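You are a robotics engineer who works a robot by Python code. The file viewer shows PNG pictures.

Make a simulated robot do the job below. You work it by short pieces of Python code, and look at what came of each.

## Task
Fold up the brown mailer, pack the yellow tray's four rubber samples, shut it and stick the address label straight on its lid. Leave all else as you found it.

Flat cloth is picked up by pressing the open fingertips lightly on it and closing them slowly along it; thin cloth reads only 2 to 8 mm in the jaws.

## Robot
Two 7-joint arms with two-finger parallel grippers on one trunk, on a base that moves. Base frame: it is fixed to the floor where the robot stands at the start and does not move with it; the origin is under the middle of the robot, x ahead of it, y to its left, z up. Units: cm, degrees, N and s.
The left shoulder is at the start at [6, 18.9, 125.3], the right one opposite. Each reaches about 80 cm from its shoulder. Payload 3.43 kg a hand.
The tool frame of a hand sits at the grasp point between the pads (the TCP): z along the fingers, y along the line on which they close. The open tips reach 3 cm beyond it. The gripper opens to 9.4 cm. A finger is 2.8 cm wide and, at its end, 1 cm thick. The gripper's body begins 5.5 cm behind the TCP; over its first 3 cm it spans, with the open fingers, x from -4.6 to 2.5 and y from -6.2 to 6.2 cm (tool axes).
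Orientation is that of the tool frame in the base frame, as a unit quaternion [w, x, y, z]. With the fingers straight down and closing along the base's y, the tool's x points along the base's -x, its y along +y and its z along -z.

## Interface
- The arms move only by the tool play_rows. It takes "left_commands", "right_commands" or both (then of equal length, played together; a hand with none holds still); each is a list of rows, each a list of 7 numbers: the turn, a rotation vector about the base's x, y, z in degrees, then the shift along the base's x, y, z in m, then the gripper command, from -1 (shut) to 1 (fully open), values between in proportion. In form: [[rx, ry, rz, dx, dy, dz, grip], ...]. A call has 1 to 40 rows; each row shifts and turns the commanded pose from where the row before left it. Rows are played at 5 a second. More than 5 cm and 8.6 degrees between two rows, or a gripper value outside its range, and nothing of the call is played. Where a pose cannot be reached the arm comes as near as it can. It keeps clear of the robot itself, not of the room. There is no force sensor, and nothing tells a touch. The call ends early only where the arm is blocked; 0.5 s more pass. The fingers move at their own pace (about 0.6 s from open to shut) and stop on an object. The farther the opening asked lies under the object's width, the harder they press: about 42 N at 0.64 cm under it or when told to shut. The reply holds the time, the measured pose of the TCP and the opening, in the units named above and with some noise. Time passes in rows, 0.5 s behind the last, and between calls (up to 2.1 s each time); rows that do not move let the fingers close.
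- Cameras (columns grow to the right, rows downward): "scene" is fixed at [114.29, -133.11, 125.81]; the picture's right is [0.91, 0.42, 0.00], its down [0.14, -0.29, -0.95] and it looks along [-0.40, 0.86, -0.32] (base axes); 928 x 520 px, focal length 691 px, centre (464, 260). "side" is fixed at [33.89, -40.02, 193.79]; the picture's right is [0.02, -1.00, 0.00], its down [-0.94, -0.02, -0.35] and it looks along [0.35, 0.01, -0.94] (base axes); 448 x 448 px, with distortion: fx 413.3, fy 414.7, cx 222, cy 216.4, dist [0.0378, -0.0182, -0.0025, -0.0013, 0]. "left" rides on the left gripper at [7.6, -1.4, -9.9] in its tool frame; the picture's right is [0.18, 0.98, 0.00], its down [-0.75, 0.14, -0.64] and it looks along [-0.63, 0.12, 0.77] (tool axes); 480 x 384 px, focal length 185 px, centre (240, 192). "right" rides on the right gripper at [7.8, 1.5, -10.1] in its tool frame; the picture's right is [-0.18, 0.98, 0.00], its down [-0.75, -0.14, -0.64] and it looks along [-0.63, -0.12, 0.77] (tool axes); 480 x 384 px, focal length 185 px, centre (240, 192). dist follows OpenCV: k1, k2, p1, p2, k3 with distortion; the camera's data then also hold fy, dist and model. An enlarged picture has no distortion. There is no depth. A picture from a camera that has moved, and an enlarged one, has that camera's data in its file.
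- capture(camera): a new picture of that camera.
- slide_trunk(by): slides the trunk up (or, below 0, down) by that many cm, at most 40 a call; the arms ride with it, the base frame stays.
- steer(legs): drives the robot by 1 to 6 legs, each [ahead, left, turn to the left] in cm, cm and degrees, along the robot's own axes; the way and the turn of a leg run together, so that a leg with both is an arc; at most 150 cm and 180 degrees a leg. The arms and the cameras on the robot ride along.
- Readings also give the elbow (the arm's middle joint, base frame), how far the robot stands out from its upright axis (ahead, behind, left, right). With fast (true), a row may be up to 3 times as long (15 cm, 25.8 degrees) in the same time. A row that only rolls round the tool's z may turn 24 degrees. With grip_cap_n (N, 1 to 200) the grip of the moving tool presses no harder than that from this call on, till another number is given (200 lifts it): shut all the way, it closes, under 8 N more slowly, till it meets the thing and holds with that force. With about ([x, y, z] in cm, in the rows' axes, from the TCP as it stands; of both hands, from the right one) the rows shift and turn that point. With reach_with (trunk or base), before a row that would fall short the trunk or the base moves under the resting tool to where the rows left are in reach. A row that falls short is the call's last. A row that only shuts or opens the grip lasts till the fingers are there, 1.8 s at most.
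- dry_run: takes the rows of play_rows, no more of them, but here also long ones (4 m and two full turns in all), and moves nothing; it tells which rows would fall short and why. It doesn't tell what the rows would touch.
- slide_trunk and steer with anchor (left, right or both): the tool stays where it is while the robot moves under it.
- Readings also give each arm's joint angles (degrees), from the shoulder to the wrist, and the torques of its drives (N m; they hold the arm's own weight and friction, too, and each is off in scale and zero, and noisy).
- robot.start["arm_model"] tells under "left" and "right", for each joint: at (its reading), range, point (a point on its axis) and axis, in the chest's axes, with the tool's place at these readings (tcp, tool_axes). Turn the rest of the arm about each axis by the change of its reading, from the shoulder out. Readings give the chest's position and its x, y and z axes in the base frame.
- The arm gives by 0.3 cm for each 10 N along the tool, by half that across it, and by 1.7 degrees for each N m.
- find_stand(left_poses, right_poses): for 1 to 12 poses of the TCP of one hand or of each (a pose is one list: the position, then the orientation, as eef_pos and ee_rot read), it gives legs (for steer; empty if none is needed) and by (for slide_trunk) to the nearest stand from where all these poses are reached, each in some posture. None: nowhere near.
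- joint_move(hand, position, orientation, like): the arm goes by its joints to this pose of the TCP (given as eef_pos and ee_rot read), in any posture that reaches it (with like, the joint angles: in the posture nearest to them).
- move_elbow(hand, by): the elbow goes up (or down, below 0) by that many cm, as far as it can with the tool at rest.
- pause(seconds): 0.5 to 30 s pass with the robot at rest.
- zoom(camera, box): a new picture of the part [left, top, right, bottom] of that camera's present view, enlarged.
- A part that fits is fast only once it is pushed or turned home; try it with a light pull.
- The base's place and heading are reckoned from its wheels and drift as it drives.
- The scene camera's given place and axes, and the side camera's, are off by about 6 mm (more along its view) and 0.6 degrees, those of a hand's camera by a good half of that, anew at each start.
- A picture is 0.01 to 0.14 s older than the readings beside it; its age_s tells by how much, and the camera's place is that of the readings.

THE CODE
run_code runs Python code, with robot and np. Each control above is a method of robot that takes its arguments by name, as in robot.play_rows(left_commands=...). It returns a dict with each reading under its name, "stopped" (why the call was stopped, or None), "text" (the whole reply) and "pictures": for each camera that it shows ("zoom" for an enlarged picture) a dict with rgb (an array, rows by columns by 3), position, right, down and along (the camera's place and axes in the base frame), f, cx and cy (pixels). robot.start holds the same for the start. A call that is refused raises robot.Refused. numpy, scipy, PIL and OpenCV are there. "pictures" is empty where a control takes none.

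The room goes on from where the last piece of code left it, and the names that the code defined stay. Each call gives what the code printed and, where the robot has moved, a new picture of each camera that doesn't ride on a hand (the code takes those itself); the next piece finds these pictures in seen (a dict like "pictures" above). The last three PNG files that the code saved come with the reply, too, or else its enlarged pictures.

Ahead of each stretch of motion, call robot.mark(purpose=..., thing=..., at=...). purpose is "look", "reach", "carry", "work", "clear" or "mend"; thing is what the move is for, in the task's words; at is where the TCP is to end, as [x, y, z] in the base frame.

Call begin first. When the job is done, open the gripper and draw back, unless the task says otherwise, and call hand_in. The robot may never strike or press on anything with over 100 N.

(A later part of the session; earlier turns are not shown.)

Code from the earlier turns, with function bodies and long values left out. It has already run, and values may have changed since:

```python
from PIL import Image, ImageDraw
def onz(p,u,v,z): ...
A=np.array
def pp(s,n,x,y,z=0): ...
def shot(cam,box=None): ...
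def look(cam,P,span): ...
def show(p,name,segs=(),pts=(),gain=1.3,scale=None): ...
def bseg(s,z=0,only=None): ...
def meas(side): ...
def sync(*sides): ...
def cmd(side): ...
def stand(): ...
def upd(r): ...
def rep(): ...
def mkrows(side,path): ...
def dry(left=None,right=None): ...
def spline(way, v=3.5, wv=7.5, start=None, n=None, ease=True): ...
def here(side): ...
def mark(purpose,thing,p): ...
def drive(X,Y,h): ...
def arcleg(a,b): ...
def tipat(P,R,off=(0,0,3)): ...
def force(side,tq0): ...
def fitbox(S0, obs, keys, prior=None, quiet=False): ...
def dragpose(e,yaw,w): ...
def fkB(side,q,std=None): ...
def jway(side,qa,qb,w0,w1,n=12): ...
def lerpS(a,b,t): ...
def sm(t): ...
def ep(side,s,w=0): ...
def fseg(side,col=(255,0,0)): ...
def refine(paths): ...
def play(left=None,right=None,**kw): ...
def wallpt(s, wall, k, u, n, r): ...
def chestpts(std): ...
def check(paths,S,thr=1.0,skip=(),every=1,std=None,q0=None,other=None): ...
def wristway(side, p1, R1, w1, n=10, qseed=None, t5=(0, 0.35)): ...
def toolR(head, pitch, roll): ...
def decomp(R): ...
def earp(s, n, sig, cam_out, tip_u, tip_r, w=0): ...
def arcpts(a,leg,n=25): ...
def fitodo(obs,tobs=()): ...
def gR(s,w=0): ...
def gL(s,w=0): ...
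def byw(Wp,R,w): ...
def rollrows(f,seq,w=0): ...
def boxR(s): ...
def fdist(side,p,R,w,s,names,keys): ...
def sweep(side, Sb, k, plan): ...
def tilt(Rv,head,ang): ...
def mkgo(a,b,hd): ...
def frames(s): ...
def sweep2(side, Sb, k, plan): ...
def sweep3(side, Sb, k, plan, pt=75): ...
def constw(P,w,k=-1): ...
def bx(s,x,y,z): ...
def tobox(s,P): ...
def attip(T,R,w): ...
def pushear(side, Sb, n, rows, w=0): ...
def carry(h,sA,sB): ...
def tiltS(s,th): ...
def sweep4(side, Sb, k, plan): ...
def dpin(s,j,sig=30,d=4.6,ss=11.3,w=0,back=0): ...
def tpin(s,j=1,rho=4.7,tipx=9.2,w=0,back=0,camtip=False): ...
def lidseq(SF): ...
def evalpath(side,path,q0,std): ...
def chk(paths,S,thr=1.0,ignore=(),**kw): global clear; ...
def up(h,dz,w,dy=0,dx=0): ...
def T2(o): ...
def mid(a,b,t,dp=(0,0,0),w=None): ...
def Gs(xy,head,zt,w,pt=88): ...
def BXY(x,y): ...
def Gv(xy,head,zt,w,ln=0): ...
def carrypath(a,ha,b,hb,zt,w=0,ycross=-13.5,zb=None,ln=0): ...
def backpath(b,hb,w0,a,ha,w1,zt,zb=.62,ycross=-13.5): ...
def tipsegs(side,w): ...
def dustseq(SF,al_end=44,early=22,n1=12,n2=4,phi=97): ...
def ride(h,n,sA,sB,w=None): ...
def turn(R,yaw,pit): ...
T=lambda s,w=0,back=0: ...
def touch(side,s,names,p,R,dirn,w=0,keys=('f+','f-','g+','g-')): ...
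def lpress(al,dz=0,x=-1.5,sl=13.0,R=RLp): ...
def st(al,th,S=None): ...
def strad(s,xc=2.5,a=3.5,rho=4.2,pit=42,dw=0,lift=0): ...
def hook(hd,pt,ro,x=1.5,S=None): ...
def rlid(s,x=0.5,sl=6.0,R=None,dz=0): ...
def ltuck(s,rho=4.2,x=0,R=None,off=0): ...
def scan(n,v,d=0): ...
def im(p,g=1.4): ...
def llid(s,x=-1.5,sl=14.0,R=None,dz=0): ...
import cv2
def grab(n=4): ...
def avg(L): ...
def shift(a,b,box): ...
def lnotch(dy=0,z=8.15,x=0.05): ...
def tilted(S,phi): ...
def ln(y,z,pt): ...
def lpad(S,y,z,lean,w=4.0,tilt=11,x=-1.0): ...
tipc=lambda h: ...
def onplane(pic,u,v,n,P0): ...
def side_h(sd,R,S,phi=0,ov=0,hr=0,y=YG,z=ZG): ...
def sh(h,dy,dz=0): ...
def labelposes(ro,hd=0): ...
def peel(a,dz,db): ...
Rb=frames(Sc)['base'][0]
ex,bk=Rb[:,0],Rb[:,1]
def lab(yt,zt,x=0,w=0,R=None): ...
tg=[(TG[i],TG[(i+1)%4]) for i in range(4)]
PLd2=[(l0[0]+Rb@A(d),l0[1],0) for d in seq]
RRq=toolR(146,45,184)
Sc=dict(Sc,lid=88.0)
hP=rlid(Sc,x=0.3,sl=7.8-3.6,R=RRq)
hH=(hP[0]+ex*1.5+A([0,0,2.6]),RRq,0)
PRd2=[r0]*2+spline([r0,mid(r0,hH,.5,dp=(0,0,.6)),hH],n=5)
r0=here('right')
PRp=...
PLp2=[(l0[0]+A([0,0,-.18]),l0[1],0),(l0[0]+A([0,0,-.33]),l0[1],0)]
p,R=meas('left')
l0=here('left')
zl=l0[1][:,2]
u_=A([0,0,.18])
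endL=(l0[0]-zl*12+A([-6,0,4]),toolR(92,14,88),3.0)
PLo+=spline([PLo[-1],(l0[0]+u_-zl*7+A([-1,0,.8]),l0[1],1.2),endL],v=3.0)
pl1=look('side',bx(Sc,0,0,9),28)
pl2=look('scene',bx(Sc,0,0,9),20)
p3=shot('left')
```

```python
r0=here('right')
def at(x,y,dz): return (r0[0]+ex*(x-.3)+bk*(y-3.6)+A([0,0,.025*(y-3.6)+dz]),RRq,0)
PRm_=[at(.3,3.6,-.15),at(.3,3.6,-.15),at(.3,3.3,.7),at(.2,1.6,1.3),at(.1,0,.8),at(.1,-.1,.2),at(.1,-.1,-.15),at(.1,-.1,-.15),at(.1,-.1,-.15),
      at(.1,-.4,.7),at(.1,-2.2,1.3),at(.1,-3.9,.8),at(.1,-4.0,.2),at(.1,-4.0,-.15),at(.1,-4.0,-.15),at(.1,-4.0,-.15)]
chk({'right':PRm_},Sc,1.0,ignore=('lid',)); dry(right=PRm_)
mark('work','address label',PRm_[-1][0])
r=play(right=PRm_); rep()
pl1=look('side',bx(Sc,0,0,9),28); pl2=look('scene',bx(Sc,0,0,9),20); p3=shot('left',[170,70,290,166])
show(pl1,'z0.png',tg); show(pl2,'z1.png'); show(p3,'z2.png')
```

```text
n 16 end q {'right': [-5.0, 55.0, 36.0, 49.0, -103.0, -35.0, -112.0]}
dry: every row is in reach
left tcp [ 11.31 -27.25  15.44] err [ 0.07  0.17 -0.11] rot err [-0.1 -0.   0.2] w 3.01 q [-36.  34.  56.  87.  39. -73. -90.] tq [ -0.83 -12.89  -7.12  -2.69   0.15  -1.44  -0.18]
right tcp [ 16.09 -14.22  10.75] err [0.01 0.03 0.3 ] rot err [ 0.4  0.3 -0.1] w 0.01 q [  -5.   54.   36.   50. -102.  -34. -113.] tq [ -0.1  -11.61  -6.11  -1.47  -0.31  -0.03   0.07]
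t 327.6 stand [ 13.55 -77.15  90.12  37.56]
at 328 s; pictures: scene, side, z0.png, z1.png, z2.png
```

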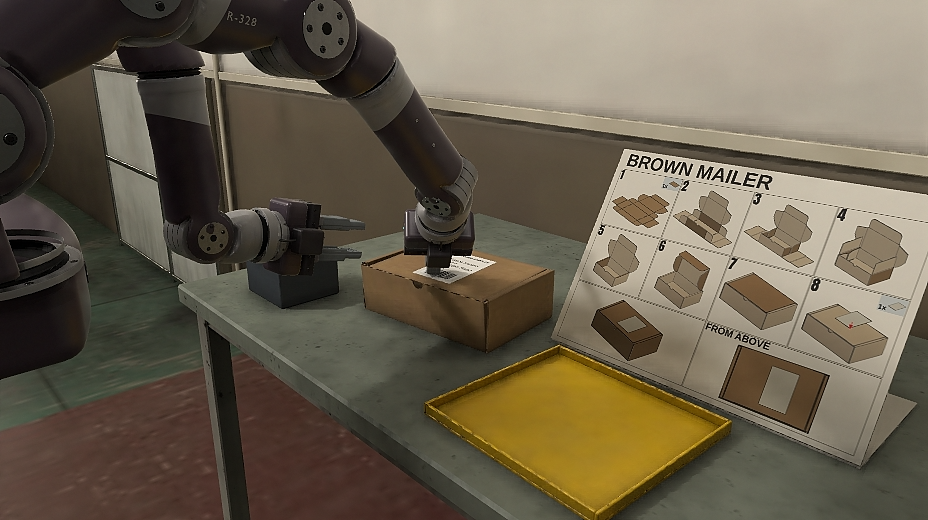

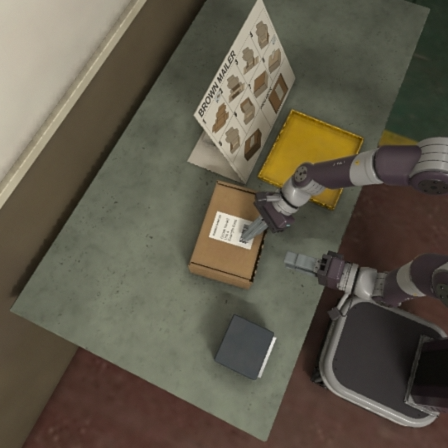

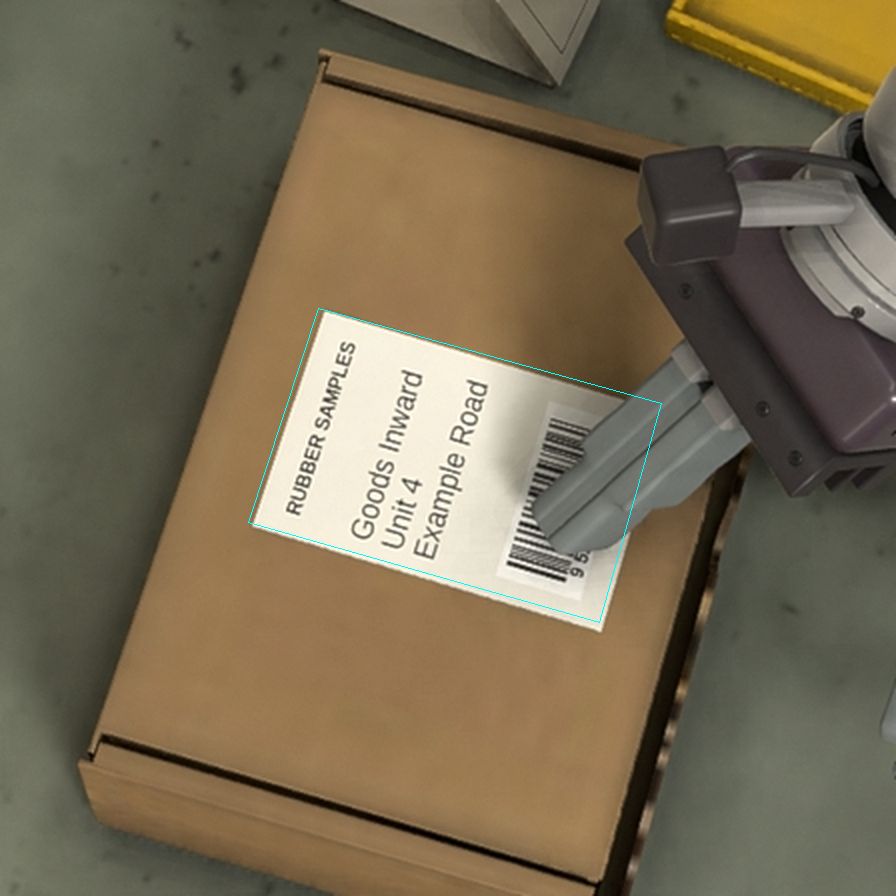

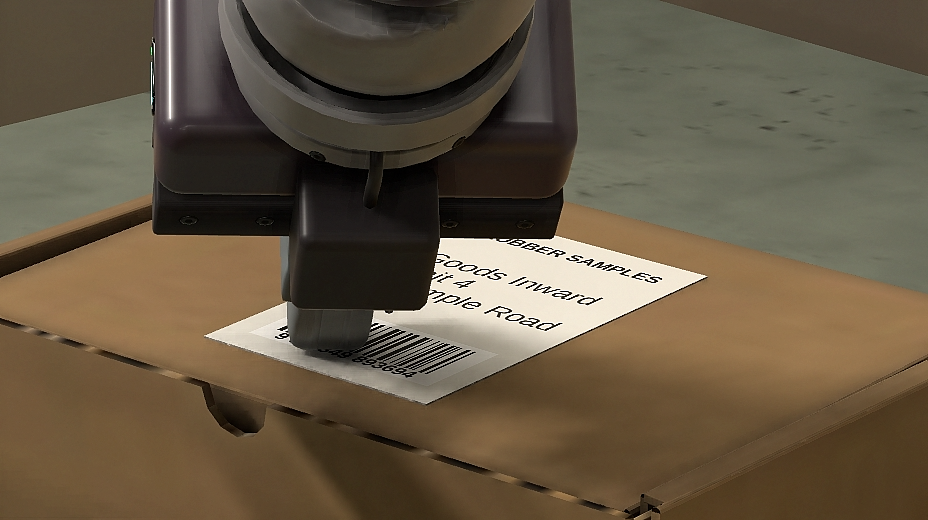

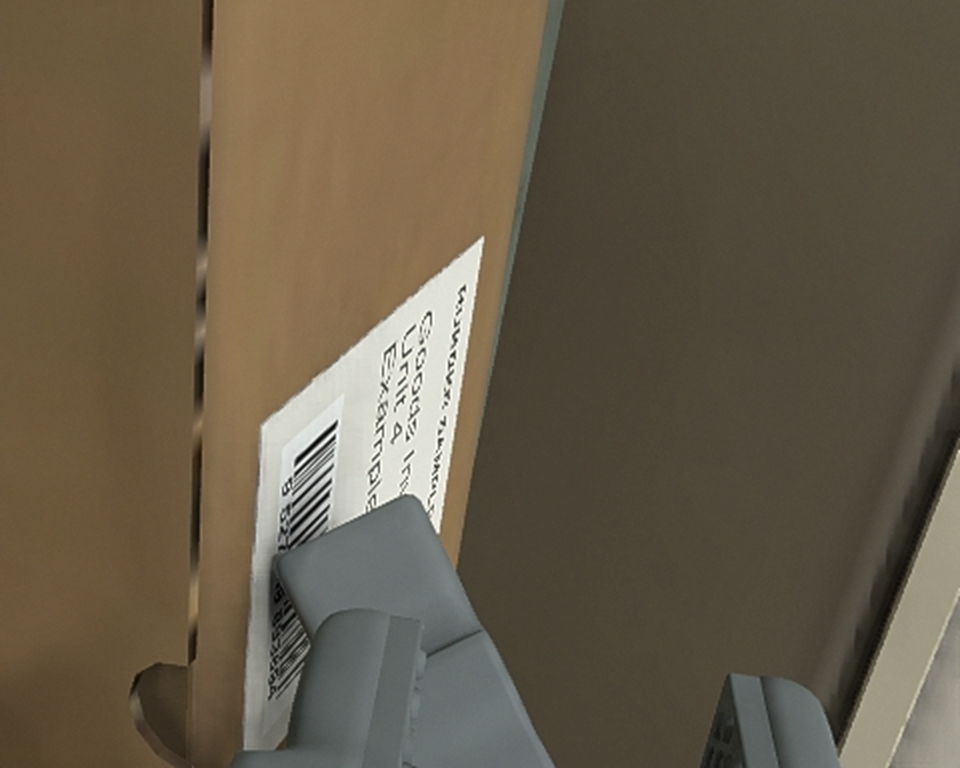

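```python
r0=here('right')
PRz=spline([r0,(r0[0]+A([.2,-.1,1.6]),RRq,0),(r0[0]+A([4,-1.5,5]),toolR(144,43,184),1.5)],v=2.2)
mark('clear','address label',PRz[-1][0])
r=play(right=PRz); rep()
pl1=look('side',bx(Sc,0,0,9),30); pl2=look('scene',bx(Sc,0,0,8),14); p3=shot('left',[170,70,290,166])
show(pl1,'z0.png'); show(pl2,'z1.png'); show(p3,'z2.png')
```

```text
left tcp [ 11.31 -27.21  15.43] err [ 0.08  0.21 -0.12] rot err [-0.1 -0.   0.2] w 3.01 q [-36.  34.  56.  87.  39. -74. -90.] tq [ -0.59 -12.87  -6.57  -2.81   0.25  -1.53  -0.19]
right tcp [ 19.97 -15.7   15.44] err [-0.11  0.05 -0.01] rot err [-0.1 -0.1  0.1] w 1.46 q [  -0.   41.   42.   58. -100.  -37. -117.] tq [ -0.1  -14.69 -10.45  -4.43   0.38  -0.53   0.05]
t 329.8 stand [ 13.6  -77.04  90.12  37.41]
at 330 s; pictures: scene, side, z0.png, z1.png, z2.png
```

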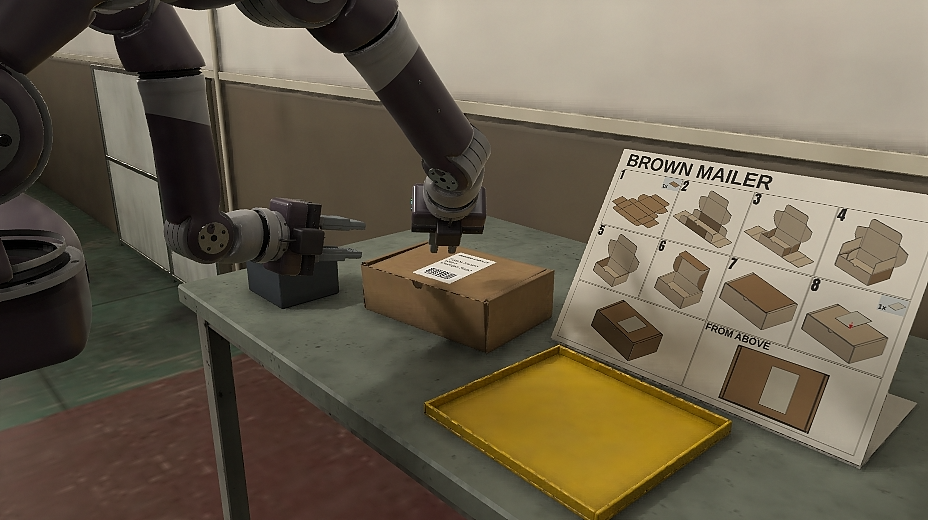

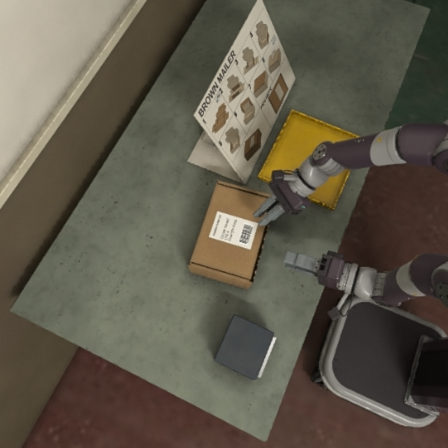

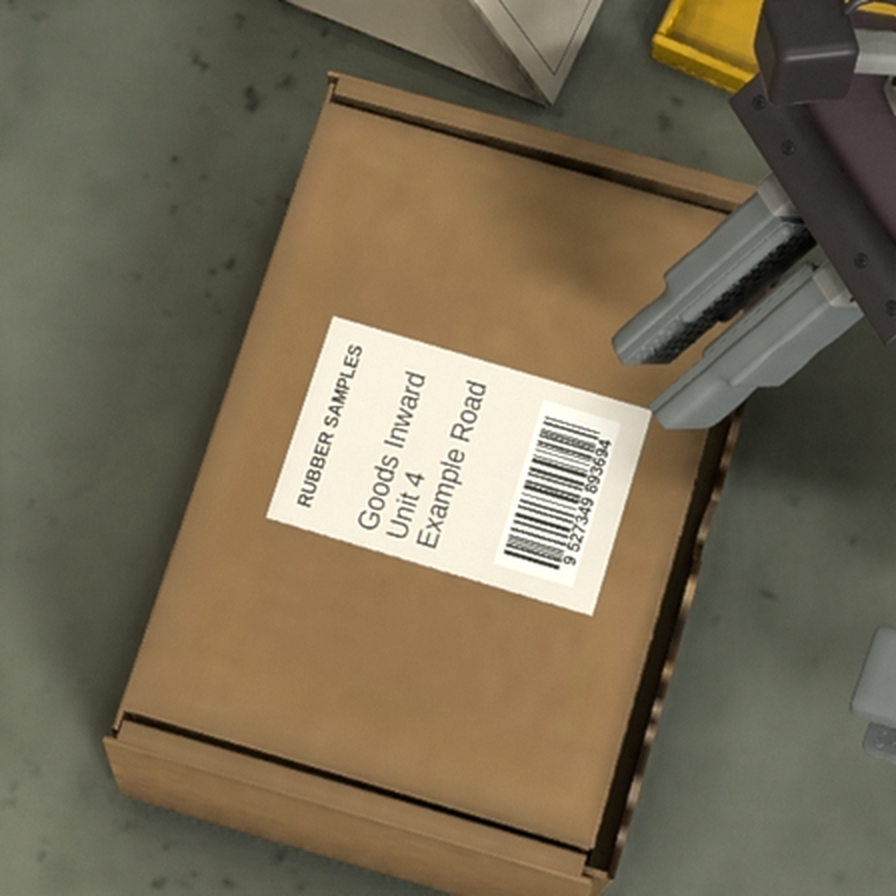

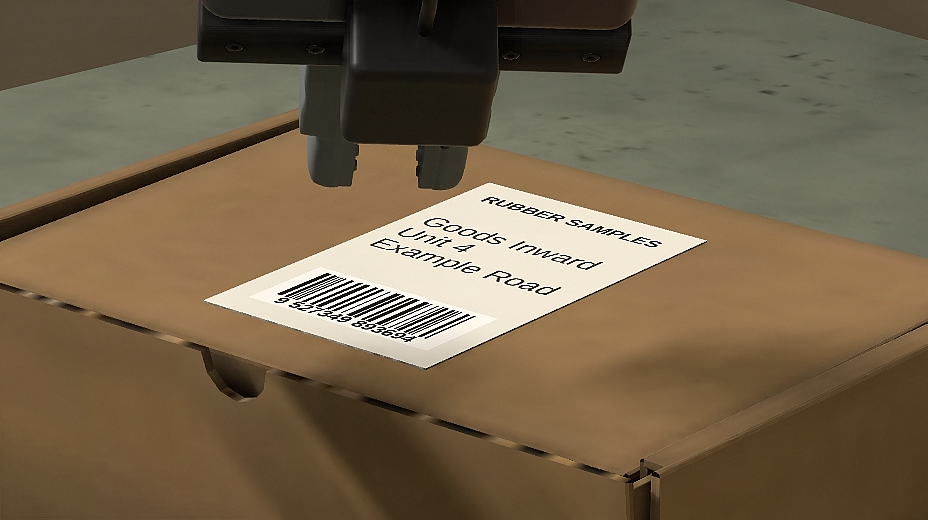

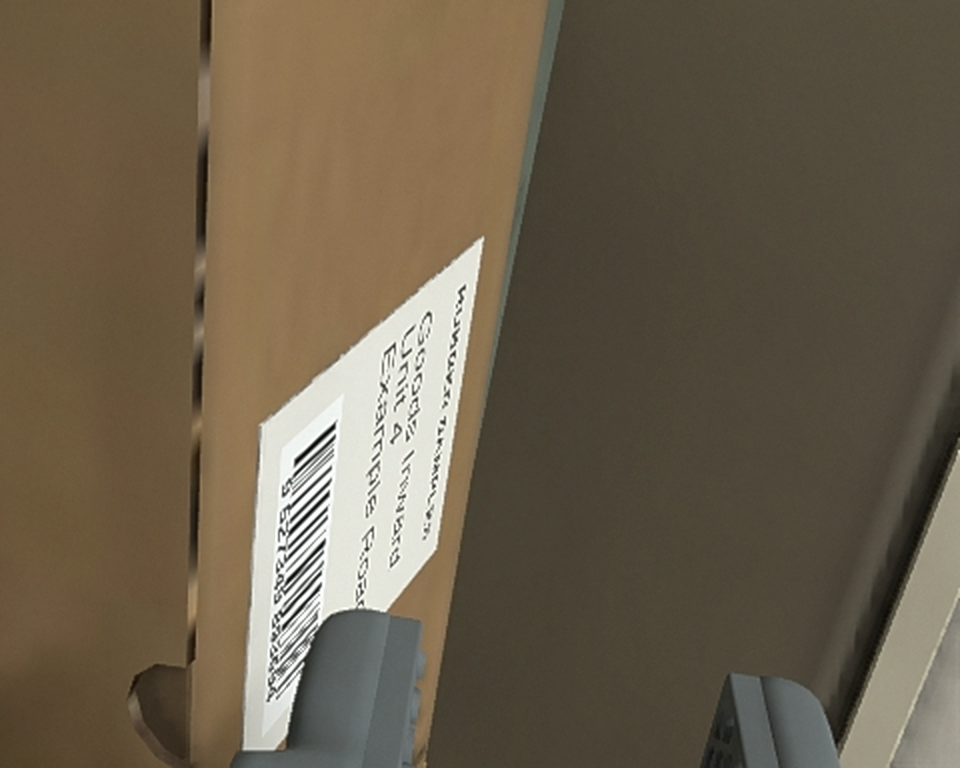

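```python
l0=here('left'); r0=here('right')
PLf=spline([l0,(l0[0]+A([-8,-5,7]),toolR(88,24,88),9.4)],v=3.0); PRf=spline([r0,(r0[0]+A([11,-11,10]),toolR(135,40,184),9.4)],v=3.5)
chk({'left':PLf,'right':PRf},Sc,3.0); dry(left=PLf,right=PRf)
mark('clear','mailer',PRf[-1][0])
r=play(left=PLf,right=PRf); rep()
pl1=look('side',bx(Sc,0,0,8),32); pw=look('scene',bx(Sc,0,-2,5),36)
g=np.asarray(pl1['rgb']).astype(int); m=((g[...,2]>140)&(g[...,0]>165)).astype(np.uint8); m=cv2.morphologyEx(m,cv2.MORPH_CLOSE,np.ones((9,9),np.uint8))
cs,_=cv2.findContours(m,cv2.RETR_EXTERNAL,cv2.CHAIN_APPROX_NONE); c=min([c for c in cs if cv2.contourArea(c)>5000],key=lambda c:np.linalg.norm(c.mean((0,1))-224))[:,0]
Wp=A([tobox(Sc,onz(pl1,u+.5,v+.5,7.97))[:2] for u,v in c],np.float32); print('label in box frame',cv2.minAreaRect(Wp))
s0=np.asarray(robot.start['pictures']['side']['rgb']); s1=np.asarray(shot('side')['rgb'])
Image.fromarray(np.hstack([s0,s1])).resize((1792,896),Image.LANCZOS).save('z2.png')
show(pl1,'z0.png'); show(pw,'z1.png')
```

```text
n 7 end q {'left': [-22.0, 13.0, 47.0, 122.0, 20.0, -67.0, -88.0], 'right': [17.0, 5.0, 53.0, 88.0, -96.0, -43.0, -128.0]}
dry: every row is in reach
left tcp [  3.2  -32.12  22.49] err [-0.04  0.3  -0.06] rot err [ 0.2  0.2 -0.1] w 9.39 q [-21.   6.  56. 116.  19. -64. -89.] tq [-1.27 -9.61 -6.26 -2.79  0.29 -1.63 -0.19]
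right tcp [ 31.16 -26.9   25.25] err [ 0.08 -0.14 -0.2 ] rot err [-0.   0.3  0.1] w 9.39 q [  17.    3.   55.   86.  -96.  -43. -128.] tq [-0.15 -9.17 -9.63 -4.    0.41 -0.78  0.03]
t 331.6 stand [ 13.68 -77.22  90.13  37.48]
label in box frame ((-0.10389471054077148, -0.27794933319091797), (11.416033744812012, 7.579258918762207), 89.10979461669922)
at 332 s; pictures: scene, side, z2.png, z0.png, z1.png
```

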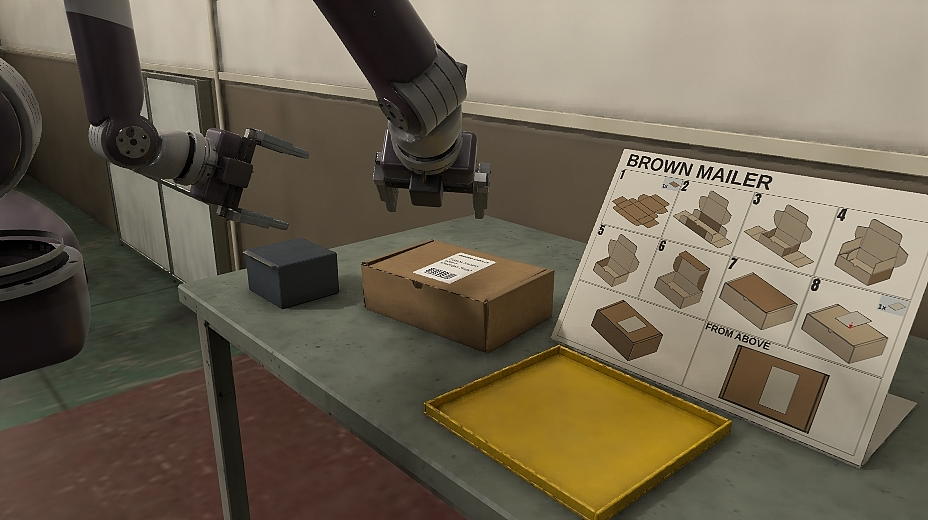

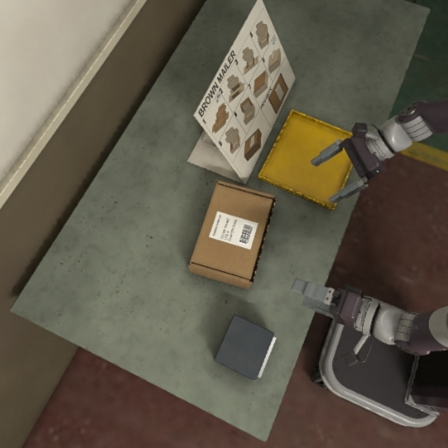

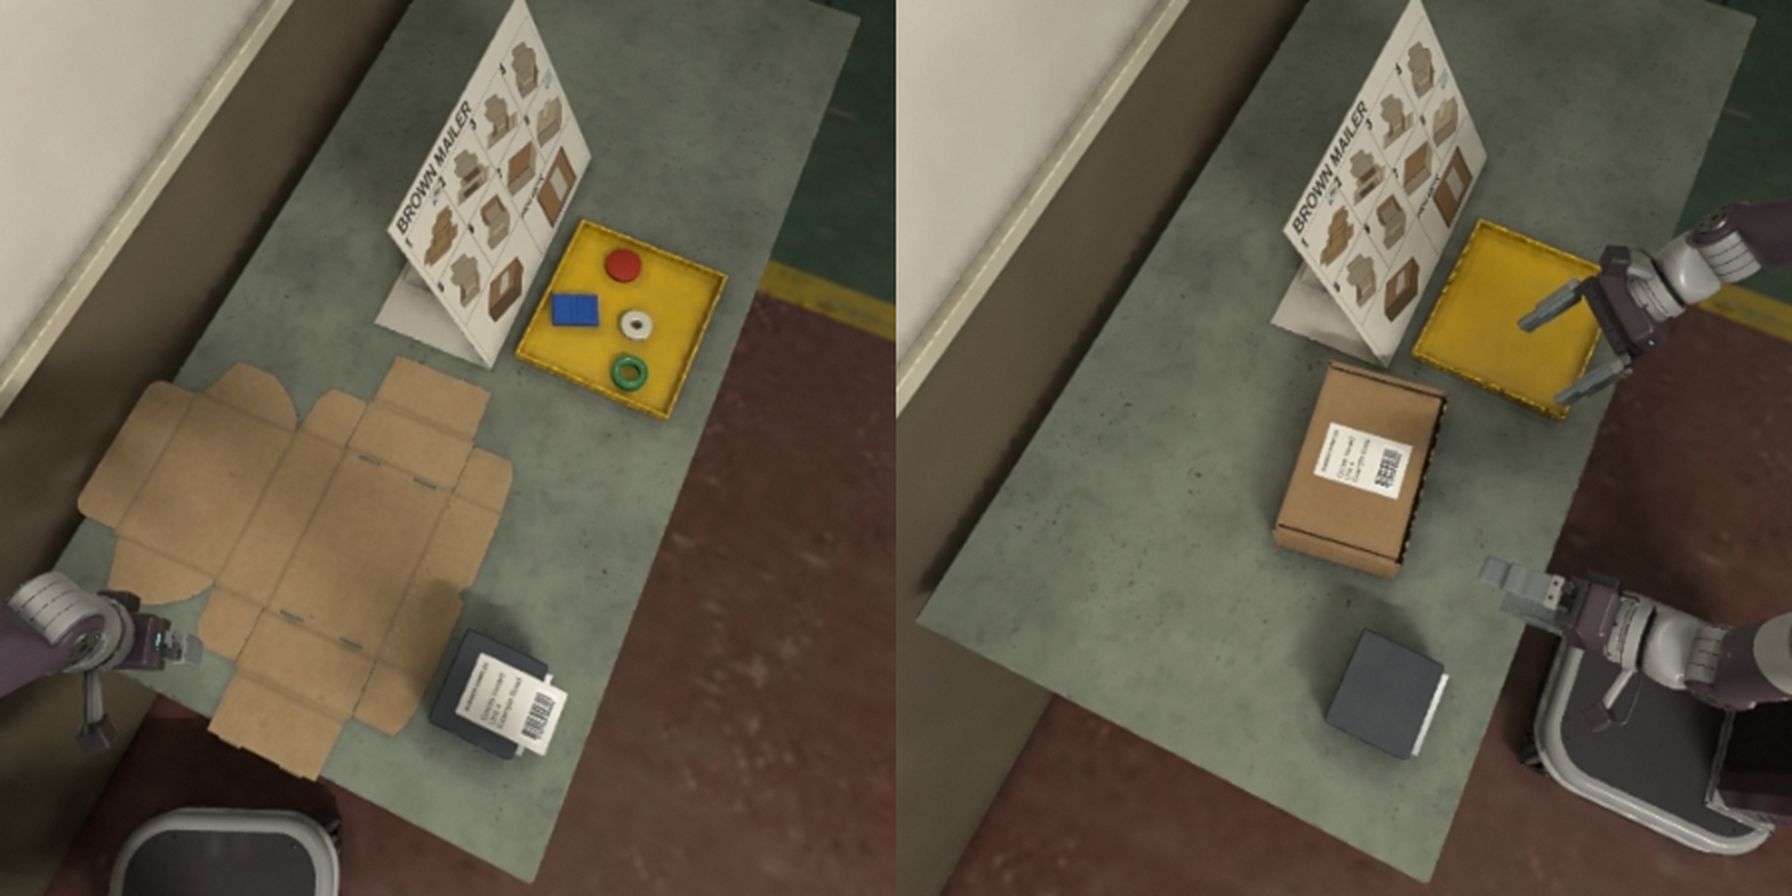

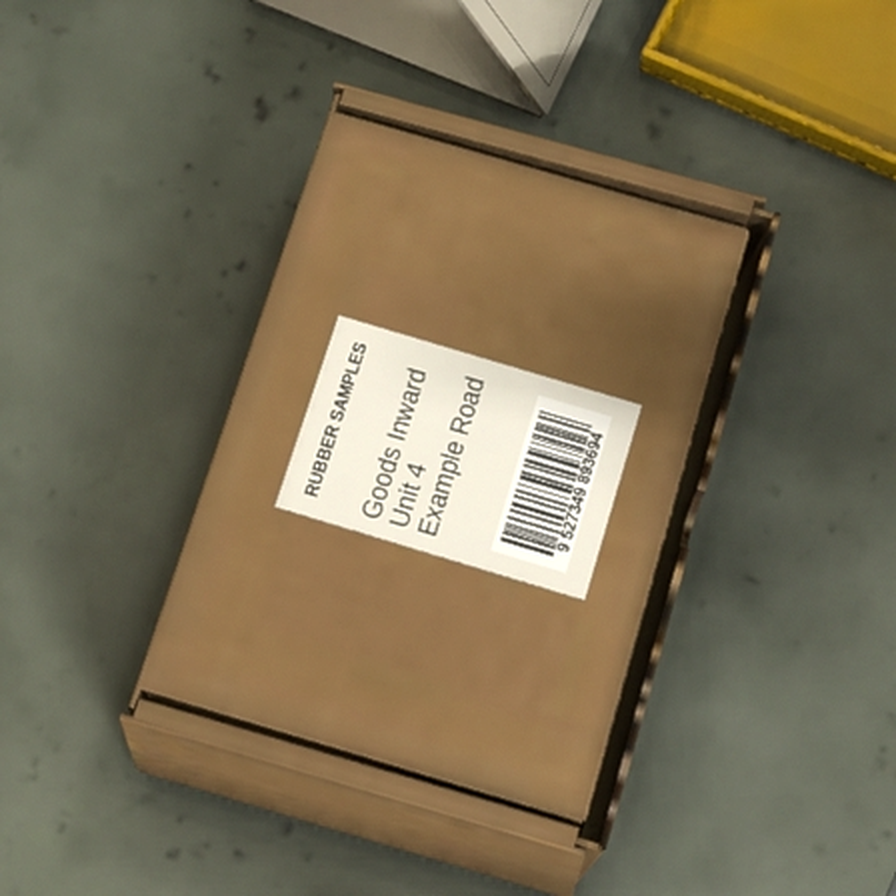

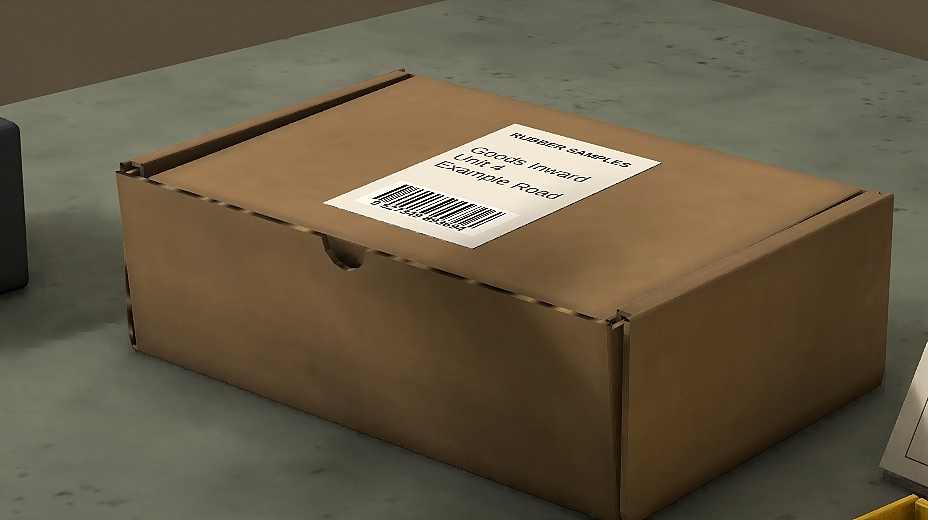

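Request:
hand_in()

```text
Handed in.
```

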